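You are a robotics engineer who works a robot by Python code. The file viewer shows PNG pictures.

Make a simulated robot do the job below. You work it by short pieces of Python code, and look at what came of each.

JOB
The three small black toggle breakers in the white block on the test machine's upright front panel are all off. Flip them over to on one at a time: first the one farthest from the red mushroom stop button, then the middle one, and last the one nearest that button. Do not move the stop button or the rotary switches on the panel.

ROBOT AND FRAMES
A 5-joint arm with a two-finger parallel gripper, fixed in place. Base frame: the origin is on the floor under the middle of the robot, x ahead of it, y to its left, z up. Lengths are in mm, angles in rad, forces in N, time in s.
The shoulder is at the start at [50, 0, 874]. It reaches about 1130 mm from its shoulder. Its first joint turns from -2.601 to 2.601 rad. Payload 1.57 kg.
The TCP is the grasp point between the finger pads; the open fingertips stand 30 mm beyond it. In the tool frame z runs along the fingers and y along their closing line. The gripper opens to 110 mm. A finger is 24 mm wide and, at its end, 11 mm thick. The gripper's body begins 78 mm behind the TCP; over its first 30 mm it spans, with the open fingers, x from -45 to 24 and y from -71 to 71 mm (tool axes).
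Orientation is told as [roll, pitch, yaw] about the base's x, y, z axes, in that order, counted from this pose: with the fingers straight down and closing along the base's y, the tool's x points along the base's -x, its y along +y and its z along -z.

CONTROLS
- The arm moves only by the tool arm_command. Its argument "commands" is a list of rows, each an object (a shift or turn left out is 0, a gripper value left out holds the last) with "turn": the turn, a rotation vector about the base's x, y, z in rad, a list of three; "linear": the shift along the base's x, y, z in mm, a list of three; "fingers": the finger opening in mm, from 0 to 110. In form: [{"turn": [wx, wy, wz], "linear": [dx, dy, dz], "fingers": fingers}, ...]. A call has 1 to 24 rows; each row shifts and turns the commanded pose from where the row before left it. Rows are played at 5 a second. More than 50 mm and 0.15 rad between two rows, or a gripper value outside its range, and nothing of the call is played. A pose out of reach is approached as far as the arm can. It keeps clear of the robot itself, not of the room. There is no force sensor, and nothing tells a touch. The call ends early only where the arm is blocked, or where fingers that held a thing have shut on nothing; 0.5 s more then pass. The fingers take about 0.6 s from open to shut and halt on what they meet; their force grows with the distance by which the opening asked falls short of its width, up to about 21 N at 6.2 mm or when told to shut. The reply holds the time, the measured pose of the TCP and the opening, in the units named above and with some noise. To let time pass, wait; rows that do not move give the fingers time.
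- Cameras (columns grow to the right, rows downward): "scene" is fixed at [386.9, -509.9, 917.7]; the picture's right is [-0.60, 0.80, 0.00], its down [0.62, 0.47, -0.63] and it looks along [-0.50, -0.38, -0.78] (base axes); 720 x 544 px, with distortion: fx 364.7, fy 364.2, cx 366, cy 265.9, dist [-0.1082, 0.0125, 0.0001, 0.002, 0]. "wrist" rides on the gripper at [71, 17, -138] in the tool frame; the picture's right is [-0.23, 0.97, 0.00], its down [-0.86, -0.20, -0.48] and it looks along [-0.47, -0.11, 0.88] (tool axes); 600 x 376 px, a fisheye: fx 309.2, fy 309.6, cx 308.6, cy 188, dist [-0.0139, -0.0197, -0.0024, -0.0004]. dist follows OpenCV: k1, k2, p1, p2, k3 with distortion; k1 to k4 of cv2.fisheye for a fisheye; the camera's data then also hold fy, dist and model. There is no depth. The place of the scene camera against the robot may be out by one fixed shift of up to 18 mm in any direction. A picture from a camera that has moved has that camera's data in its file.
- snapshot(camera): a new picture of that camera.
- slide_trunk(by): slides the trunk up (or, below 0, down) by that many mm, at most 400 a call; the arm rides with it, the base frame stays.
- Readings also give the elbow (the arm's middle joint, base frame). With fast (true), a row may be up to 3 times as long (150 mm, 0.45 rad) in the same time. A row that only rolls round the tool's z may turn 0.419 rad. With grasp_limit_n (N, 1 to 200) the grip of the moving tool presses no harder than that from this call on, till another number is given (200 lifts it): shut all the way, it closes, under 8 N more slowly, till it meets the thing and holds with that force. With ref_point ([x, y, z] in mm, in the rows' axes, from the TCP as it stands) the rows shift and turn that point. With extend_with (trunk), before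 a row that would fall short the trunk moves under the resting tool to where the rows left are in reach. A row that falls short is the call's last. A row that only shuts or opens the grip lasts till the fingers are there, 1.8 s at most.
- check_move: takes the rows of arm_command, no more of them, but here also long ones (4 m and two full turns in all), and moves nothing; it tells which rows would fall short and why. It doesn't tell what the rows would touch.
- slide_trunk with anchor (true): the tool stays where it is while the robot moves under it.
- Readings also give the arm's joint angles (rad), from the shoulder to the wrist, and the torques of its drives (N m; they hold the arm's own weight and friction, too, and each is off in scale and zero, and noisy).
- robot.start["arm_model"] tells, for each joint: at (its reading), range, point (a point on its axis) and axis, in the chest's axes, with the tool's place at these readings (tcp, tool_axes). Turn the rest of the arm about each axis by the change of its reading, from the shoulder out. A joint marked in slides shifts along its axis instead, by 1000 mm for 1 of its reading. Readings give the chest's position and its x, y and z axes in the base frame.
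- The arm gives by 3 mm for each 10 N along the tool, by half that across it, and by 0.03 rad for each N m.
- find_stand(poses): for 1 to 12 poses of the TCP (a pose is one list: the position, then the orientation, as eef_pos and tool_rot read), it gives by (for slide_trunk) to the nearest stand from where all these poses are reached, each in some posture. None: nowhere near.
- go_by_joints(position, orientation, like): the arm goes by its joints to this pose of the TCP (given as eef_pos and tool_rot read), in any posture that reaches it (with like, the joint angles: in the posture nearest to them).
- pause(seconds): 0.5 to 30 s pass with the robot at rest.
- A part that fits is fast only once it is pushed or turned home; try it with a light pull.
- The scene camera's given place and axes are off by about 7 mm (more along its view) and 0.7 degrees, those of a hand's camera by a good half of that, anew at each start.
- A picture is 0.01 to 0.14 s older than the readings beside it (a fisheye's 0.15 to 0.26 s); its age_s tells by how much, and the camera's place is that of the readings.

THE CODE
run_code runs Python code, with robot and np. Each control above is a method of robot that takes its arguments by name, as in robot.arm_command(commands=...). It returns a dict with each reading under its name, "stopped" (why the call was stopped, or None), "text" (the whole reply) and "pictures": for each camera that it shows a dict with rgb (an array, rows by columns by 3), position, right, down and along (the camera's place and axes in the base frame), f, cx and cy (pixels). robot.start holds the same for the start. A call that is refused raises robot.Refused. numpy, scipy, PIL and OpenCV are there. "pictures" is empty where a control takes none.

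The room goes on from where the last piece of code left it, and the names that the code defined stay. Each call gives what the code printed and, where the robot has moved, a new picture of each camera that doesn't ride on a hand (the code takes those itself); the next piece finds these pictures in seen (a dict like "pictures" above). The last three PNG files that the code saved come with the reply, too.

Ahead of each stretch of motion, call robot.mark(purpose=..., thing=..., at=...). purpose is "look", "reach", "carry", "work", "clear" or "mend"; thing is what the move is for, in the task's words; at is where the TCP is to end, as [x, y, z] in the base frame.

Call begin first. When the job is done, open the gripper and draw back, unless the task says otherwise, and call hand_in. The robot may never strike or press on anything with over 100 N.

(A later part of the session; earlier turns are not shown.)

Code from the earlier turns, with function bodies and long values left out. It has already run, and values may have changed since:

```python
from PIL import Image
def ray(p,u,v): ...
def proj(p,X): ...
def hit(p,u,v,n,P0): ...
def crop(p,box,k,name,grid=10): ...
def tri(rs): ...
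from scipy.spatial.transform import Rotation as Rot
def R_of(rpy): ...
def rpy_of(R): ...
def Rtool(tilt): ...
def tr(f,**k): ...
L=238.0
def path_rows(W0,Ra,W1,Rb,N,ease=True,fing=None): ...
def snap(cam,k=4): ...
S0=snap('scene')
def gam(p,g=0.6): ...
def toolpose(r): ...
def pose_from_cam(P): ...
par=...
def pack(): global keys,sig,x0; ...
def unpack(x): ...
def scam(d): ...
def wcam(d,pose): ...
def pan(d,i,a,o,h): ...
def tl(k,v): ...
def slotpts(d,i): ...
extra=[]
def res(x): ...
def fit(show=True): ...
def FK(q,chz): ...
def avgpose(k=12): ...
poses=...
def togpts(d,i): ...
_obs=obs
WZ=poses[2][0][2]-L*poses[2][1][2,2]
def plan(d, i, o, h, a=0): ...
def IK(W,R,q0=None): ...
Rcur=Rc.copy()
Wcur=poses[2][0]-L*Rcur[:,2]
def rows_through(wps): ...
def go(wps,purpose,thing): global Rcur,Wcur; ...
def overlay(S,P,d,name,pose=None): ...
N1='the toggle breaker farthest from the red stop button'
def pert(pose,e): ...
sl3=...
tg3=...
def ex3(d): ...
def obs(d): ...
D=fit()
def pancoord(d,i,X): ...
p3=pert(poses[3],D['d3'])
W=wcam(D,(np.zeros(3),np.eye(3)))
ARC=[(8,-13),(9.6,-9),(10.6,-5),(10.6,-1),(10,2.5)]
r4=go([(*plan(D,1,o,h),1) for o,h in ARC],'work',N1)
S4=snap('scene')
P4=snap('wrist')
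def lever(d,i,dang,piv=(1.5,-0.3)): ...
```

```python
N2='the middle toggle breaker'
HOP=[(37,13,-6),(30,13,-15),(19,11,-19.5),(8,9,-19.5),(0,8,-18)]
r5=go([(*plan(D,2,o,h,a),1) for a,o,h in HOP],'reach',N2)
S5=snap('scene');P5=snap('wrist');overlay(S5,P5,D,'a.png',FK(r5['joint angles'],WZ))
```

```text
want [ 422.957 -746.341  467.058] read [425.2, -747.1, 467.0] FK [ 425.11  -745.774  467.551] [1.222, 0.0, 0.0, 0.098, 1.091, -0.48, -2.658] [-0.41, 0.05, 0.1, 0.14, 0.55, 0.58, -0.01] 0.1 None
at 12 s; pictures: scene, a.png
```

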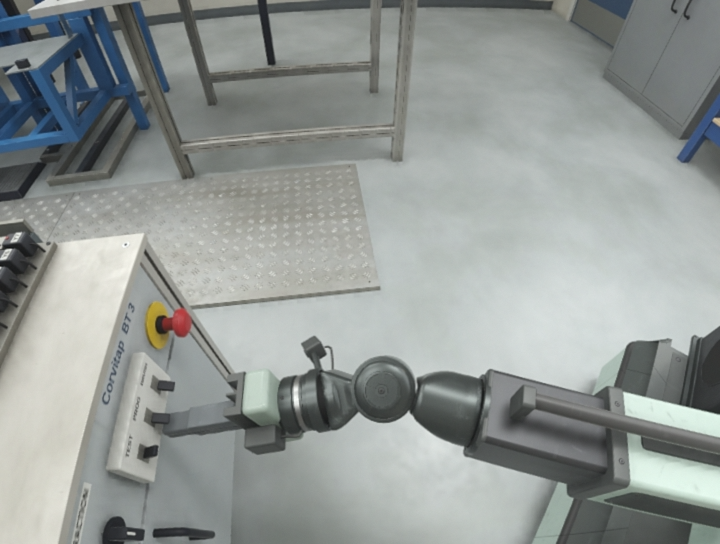

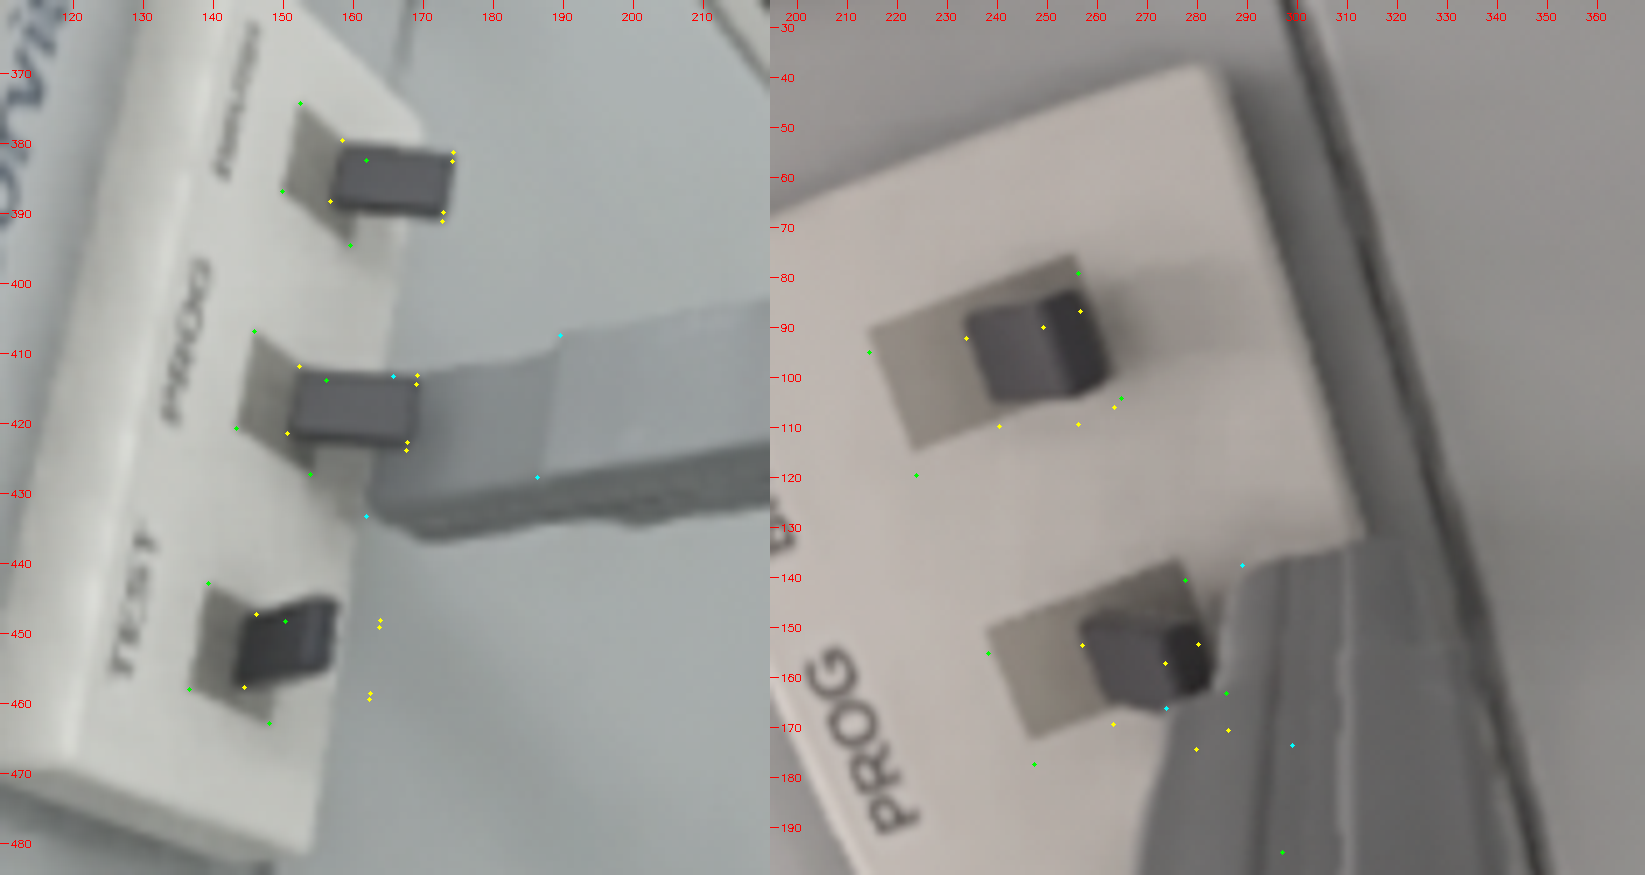

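```python
r6=go([(*plan(D,2,o,h),1) for o,h in ARC],'work',N2)
S6=snap('scene');P6=snap('wrist');overlay(S6,P6,D,'a.png',FK(r6['joint angles'],WZ))
print('mirror',proj(scam(D),[pan(D,2,a*D['tw'],oh[0],-oh[1]) for oh in(D['tb'],D['tt']) for a in(-1,1)]).round(1).tolist())
```

```text
want [ 421.841 -745.226  485.13 ] read [423.9, -745.3, 484.1] FK [ 423.719 -745.297  484.674] [1.225, 0.0, 0.0, 0.094, 1.243, -0.454, -2.798] [0.12, 0.05, 0.09, 0.03, 1.16, 0.5, -0.02] 0.1 None
mirror [[160.3, 408.2], [158.6, 417.9], [163.6, 409.2], [162.0, 418.9]]
at 13 s; pictures: scene, a.png
```

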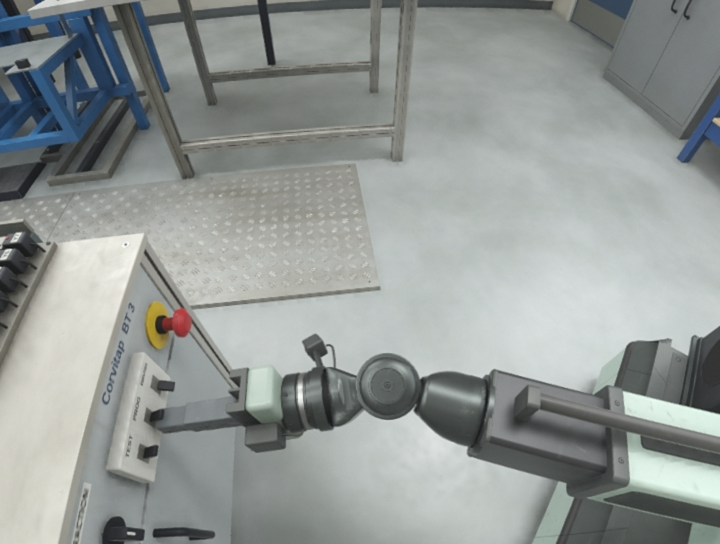

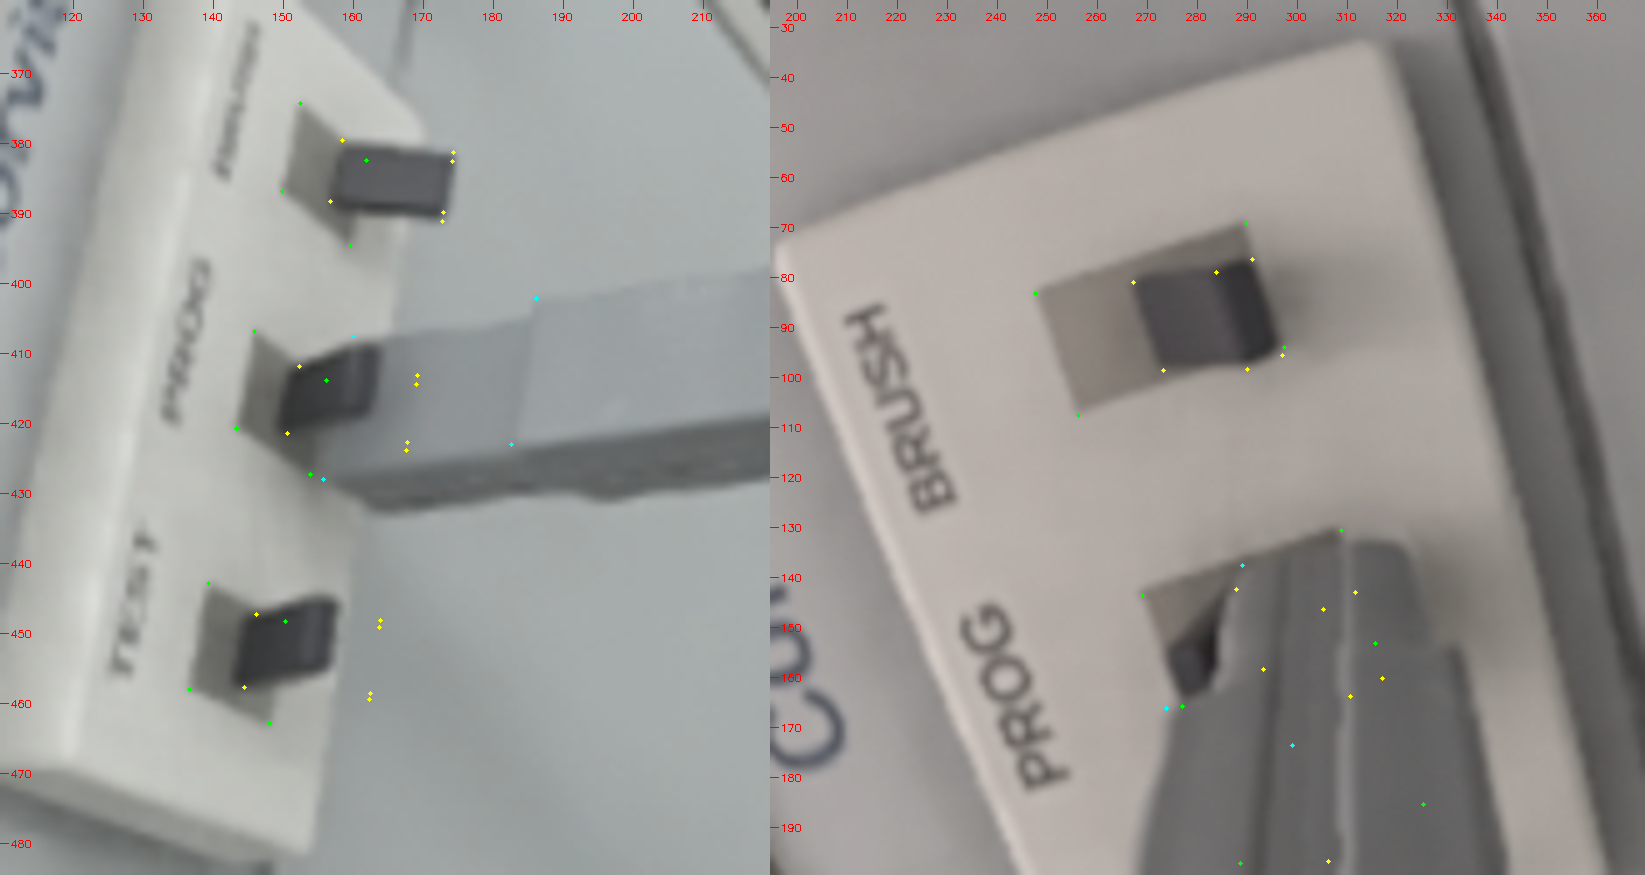

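```python
N3='the toggle breaker nearest the red stop button'
r7=go([(*plan(D,3,o,h,a-1),1) for a,o,h in HOP],'reach',N3)
S7=snap('scene');P7=snap('wrist');overlay(S7,P7,D,'a.png',FK(r7['joint angles'],WZ))
```

```text
want [ 394.126 -775.139  467.058] read [395.1, -775.6, 466.2] FK [ 394.473 -775.702  466.535] [1.283, 0.0, 0.0, 0.117, 1.131, -0.536, -2.707] [-0.69, 0.05, 0.1, -0.23, 0.71, 0.51, -0.01] 0.1 None
at 15 s; pictures: scene, a.png
```

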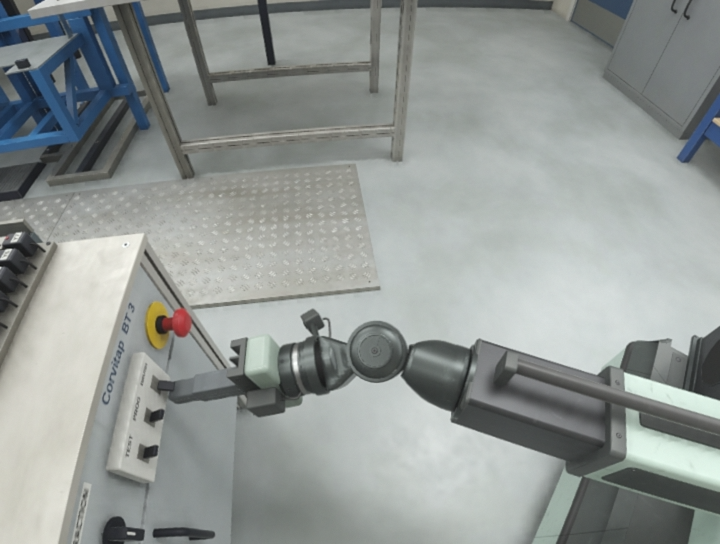

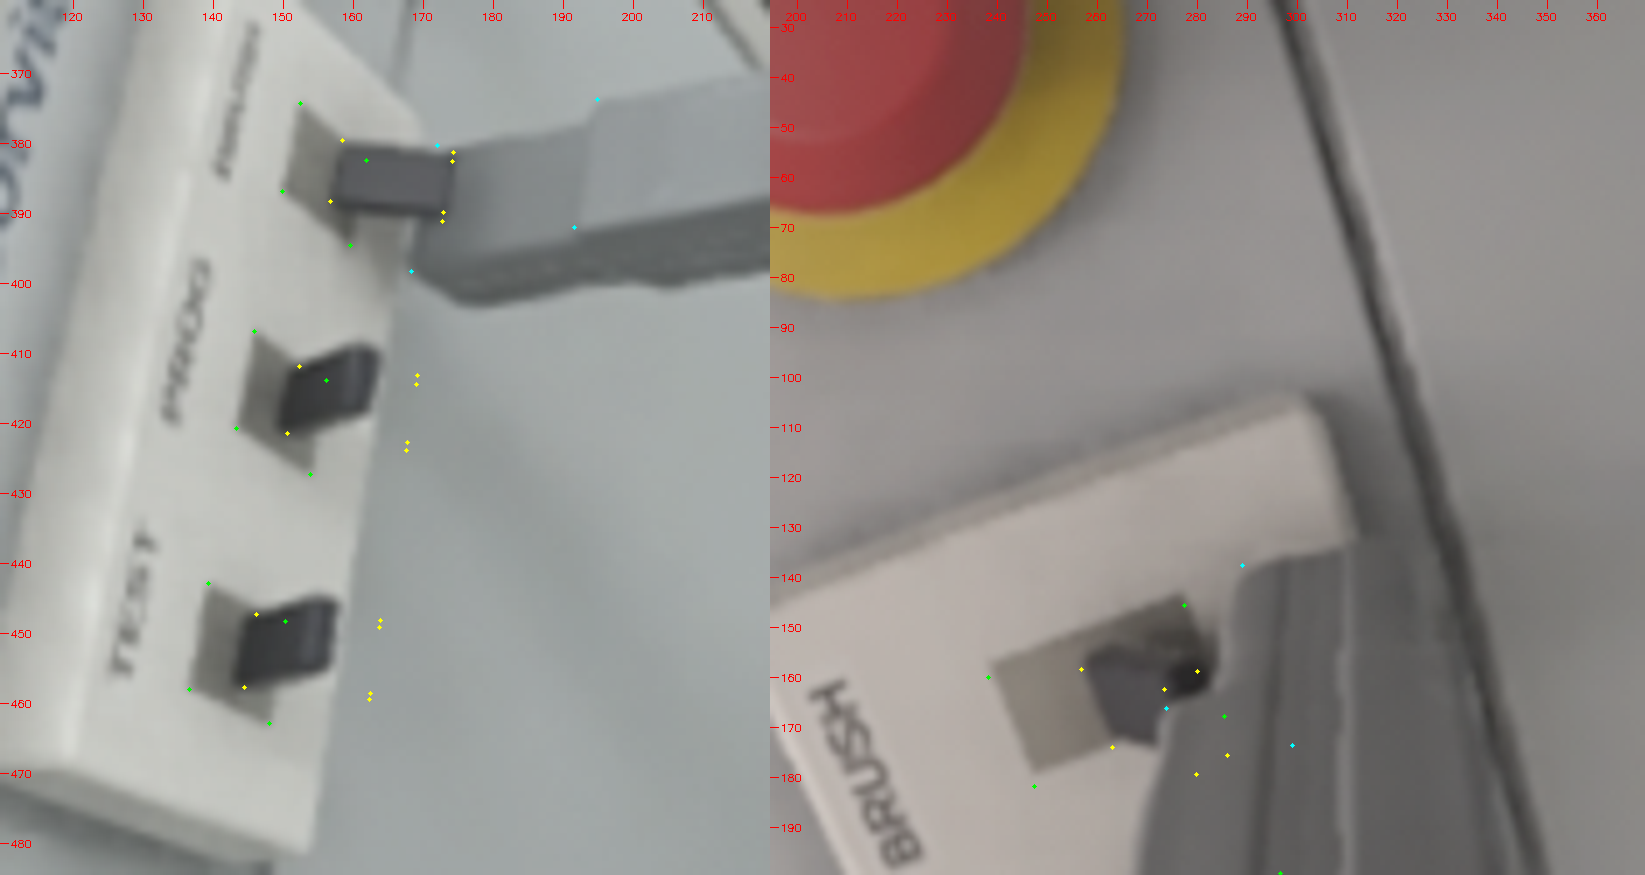

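```python
r8=go([(*plan(D,3,o,h,-1),1) for o,h in ARC],'work',N3)
S8=snap('scene');P8=snap('wrist');overlay(S8,P8,D,'a.png',FK(r8['joint angles'],WZ))
print('mirror',proj(scam(D),[pan(D,3,a*D['tw'],oh[0],-oh[1]) for oh in(D['tb'],D['tt']) for a in(-1,1)]).round(1).tolist())
for o in(100,115,125):print(o,IK(*plan(D,3,o,-10,-1)))
```

```text
want [ 393.01  -774.024  485.13 ] read [396.2, -774.0, 485.2] FK [ 394.239 -773.157  482.754] [1.285, 0.0, 0.0, 0.112, 1.264, -0.517, -2.824] [-0.11, 0.06, 0.1, 1.04, 0.86, 0.8, 0.04] 0.1 None
mirror [[166.1, 375.3], [164.5, 384.2], [169.2, 376.5], [167.7, 385.3]]
100 [ 1.364  0.036  1.236 -0.6   -2.812]
115 [ 1.379  0.024  1.243 -0.615 -2.82 ]
125 [ 1.389  0.015  1.248 -0.625 -2.826]
at 16 s; pictures: scene, a.png
```

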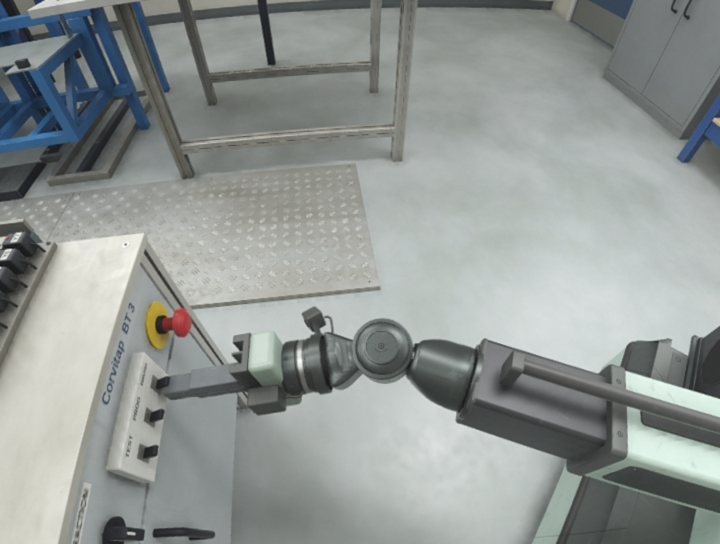

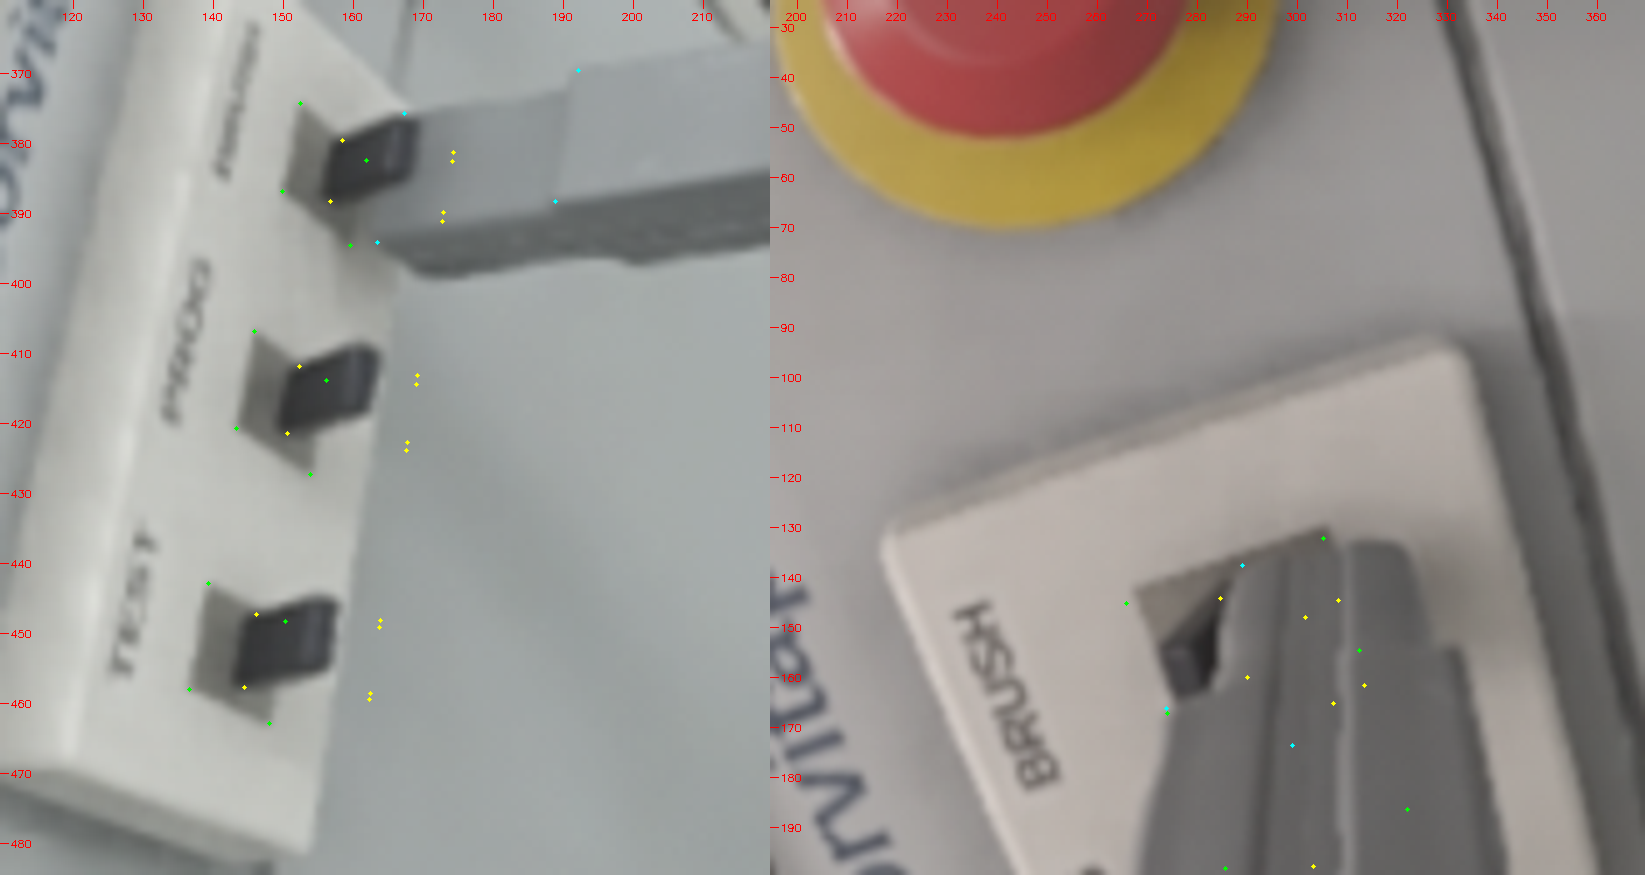

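```python
We,Re=plan(D,3,125,-14,-1)
rows=path_rows(Wcur,Rcur,We,Re,8)
for r in rows[3:]: r['fingers']=110
c=robot.check_move(commands=rows);print(c['text'])
if 'every row' in c['text']:
    robot.mark(purpose='clear',thing='the three toggle breakers',at=(We+L*Re[:,2]).round(1).tolist())
    r9=robot.arm_command(commands=rows);Wcur,Rcur=We,Re;print(r9['text'])
    S9=snap('scene');P9=snap('wrist')
    Image.fromarray(np.hstack([crop(S0,(70,290,230,544),4,'tmp.jpg',50),crop(S9,(70,290,230,544),4,'tmp.jpg',50)])).save('a.png')
    Image.fromarray(P9['rgb']).resize((1200,752),Image.LANCZOS).save('b.png')
```

```text
every row is in reach
time_s: 18.1
eef_pos: [311.5, -690.2, 471.1]
tool_rot: [-1.372, -0.047, 0.768]
width: 110.1
joint angles: [1.386, 0.0, 0.0, 0.014, 1.223, -0.621, -2.808]
joint torques: [-0.2, 0.06, 0.11, 0.23, 0.69, 0.28, 0.01]
elbow: [131.6, -424.5, 519.1]
joints allow a turn about the tool's z of: [5.76, -0.175]
trunk travel left (down, up): [-14.0, 956.0]
chest position: [-0.4, -0.1, 517.4]
chest axes: [[1.0, 0.0001, 0.0001], [-0.0001, 1.0, 0.0], [-0.0001, 0.0, 1.0]]
at 18 s; pictures: scene, a.png, b.png
```

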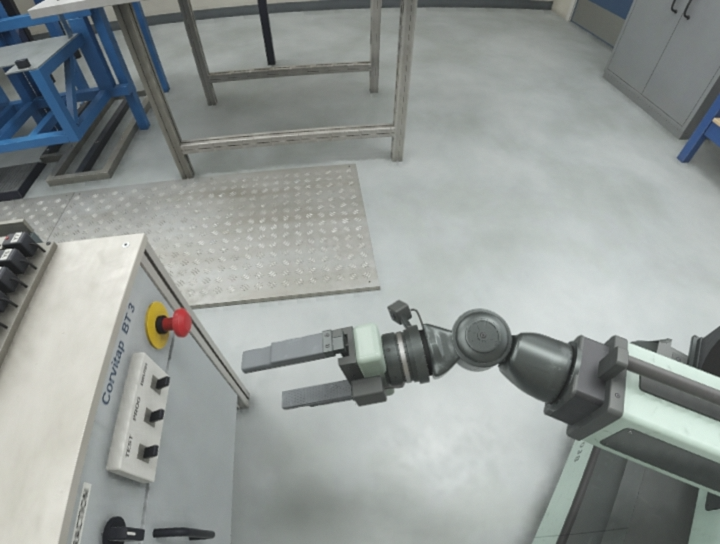

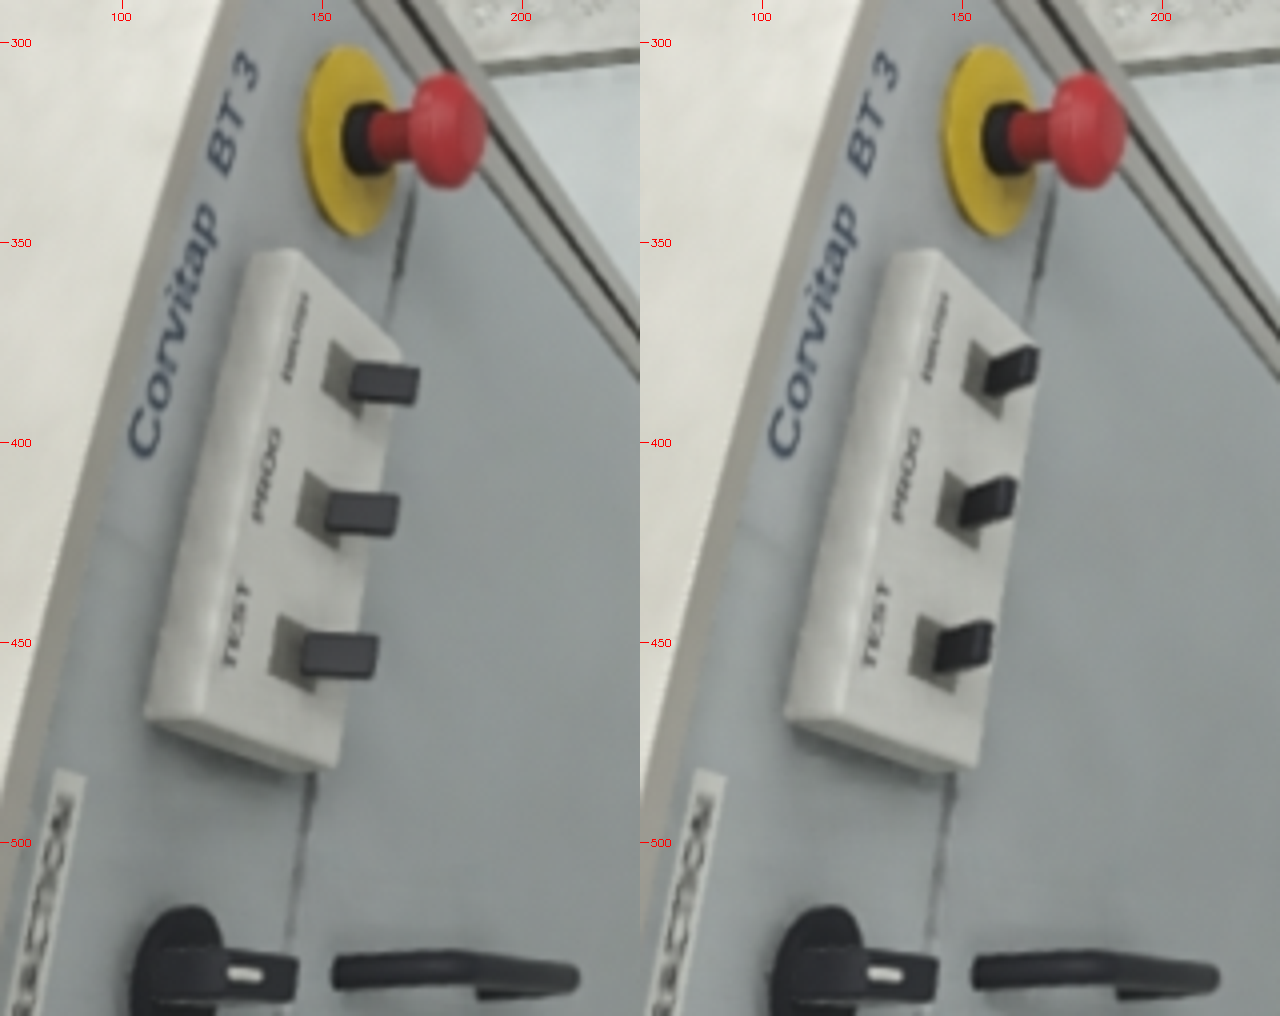

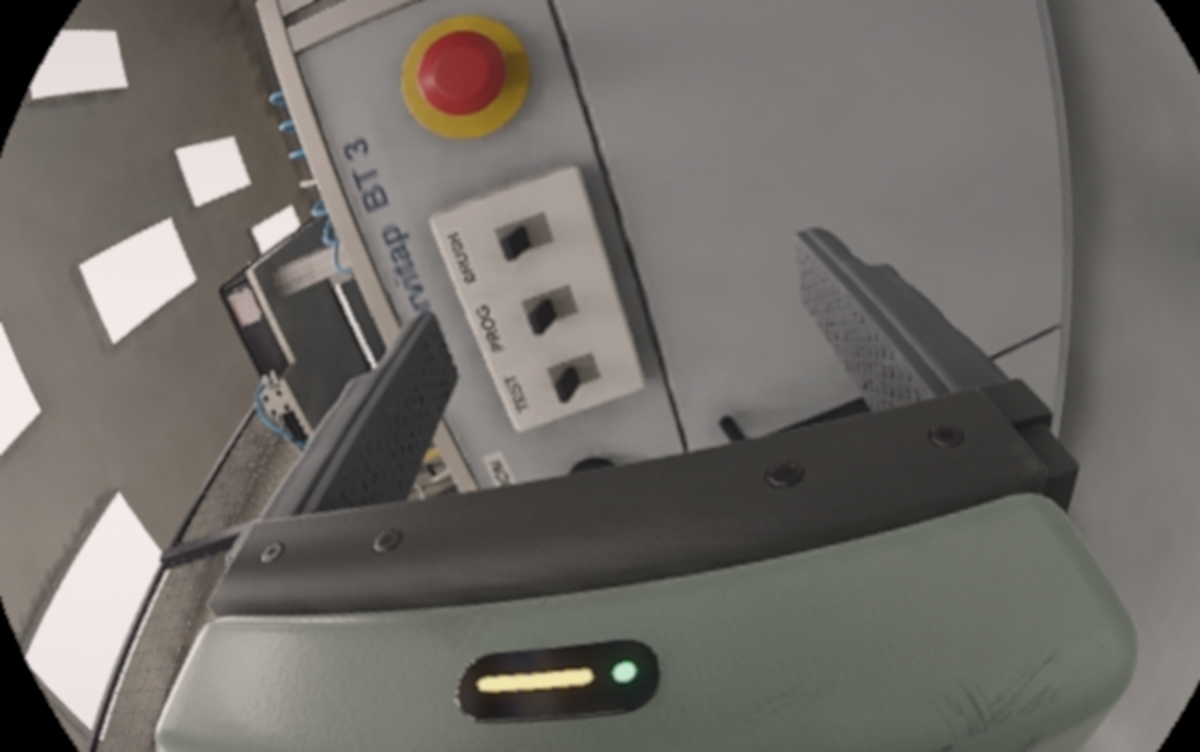

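Request:
hand_in()

```text
Handed in.
```

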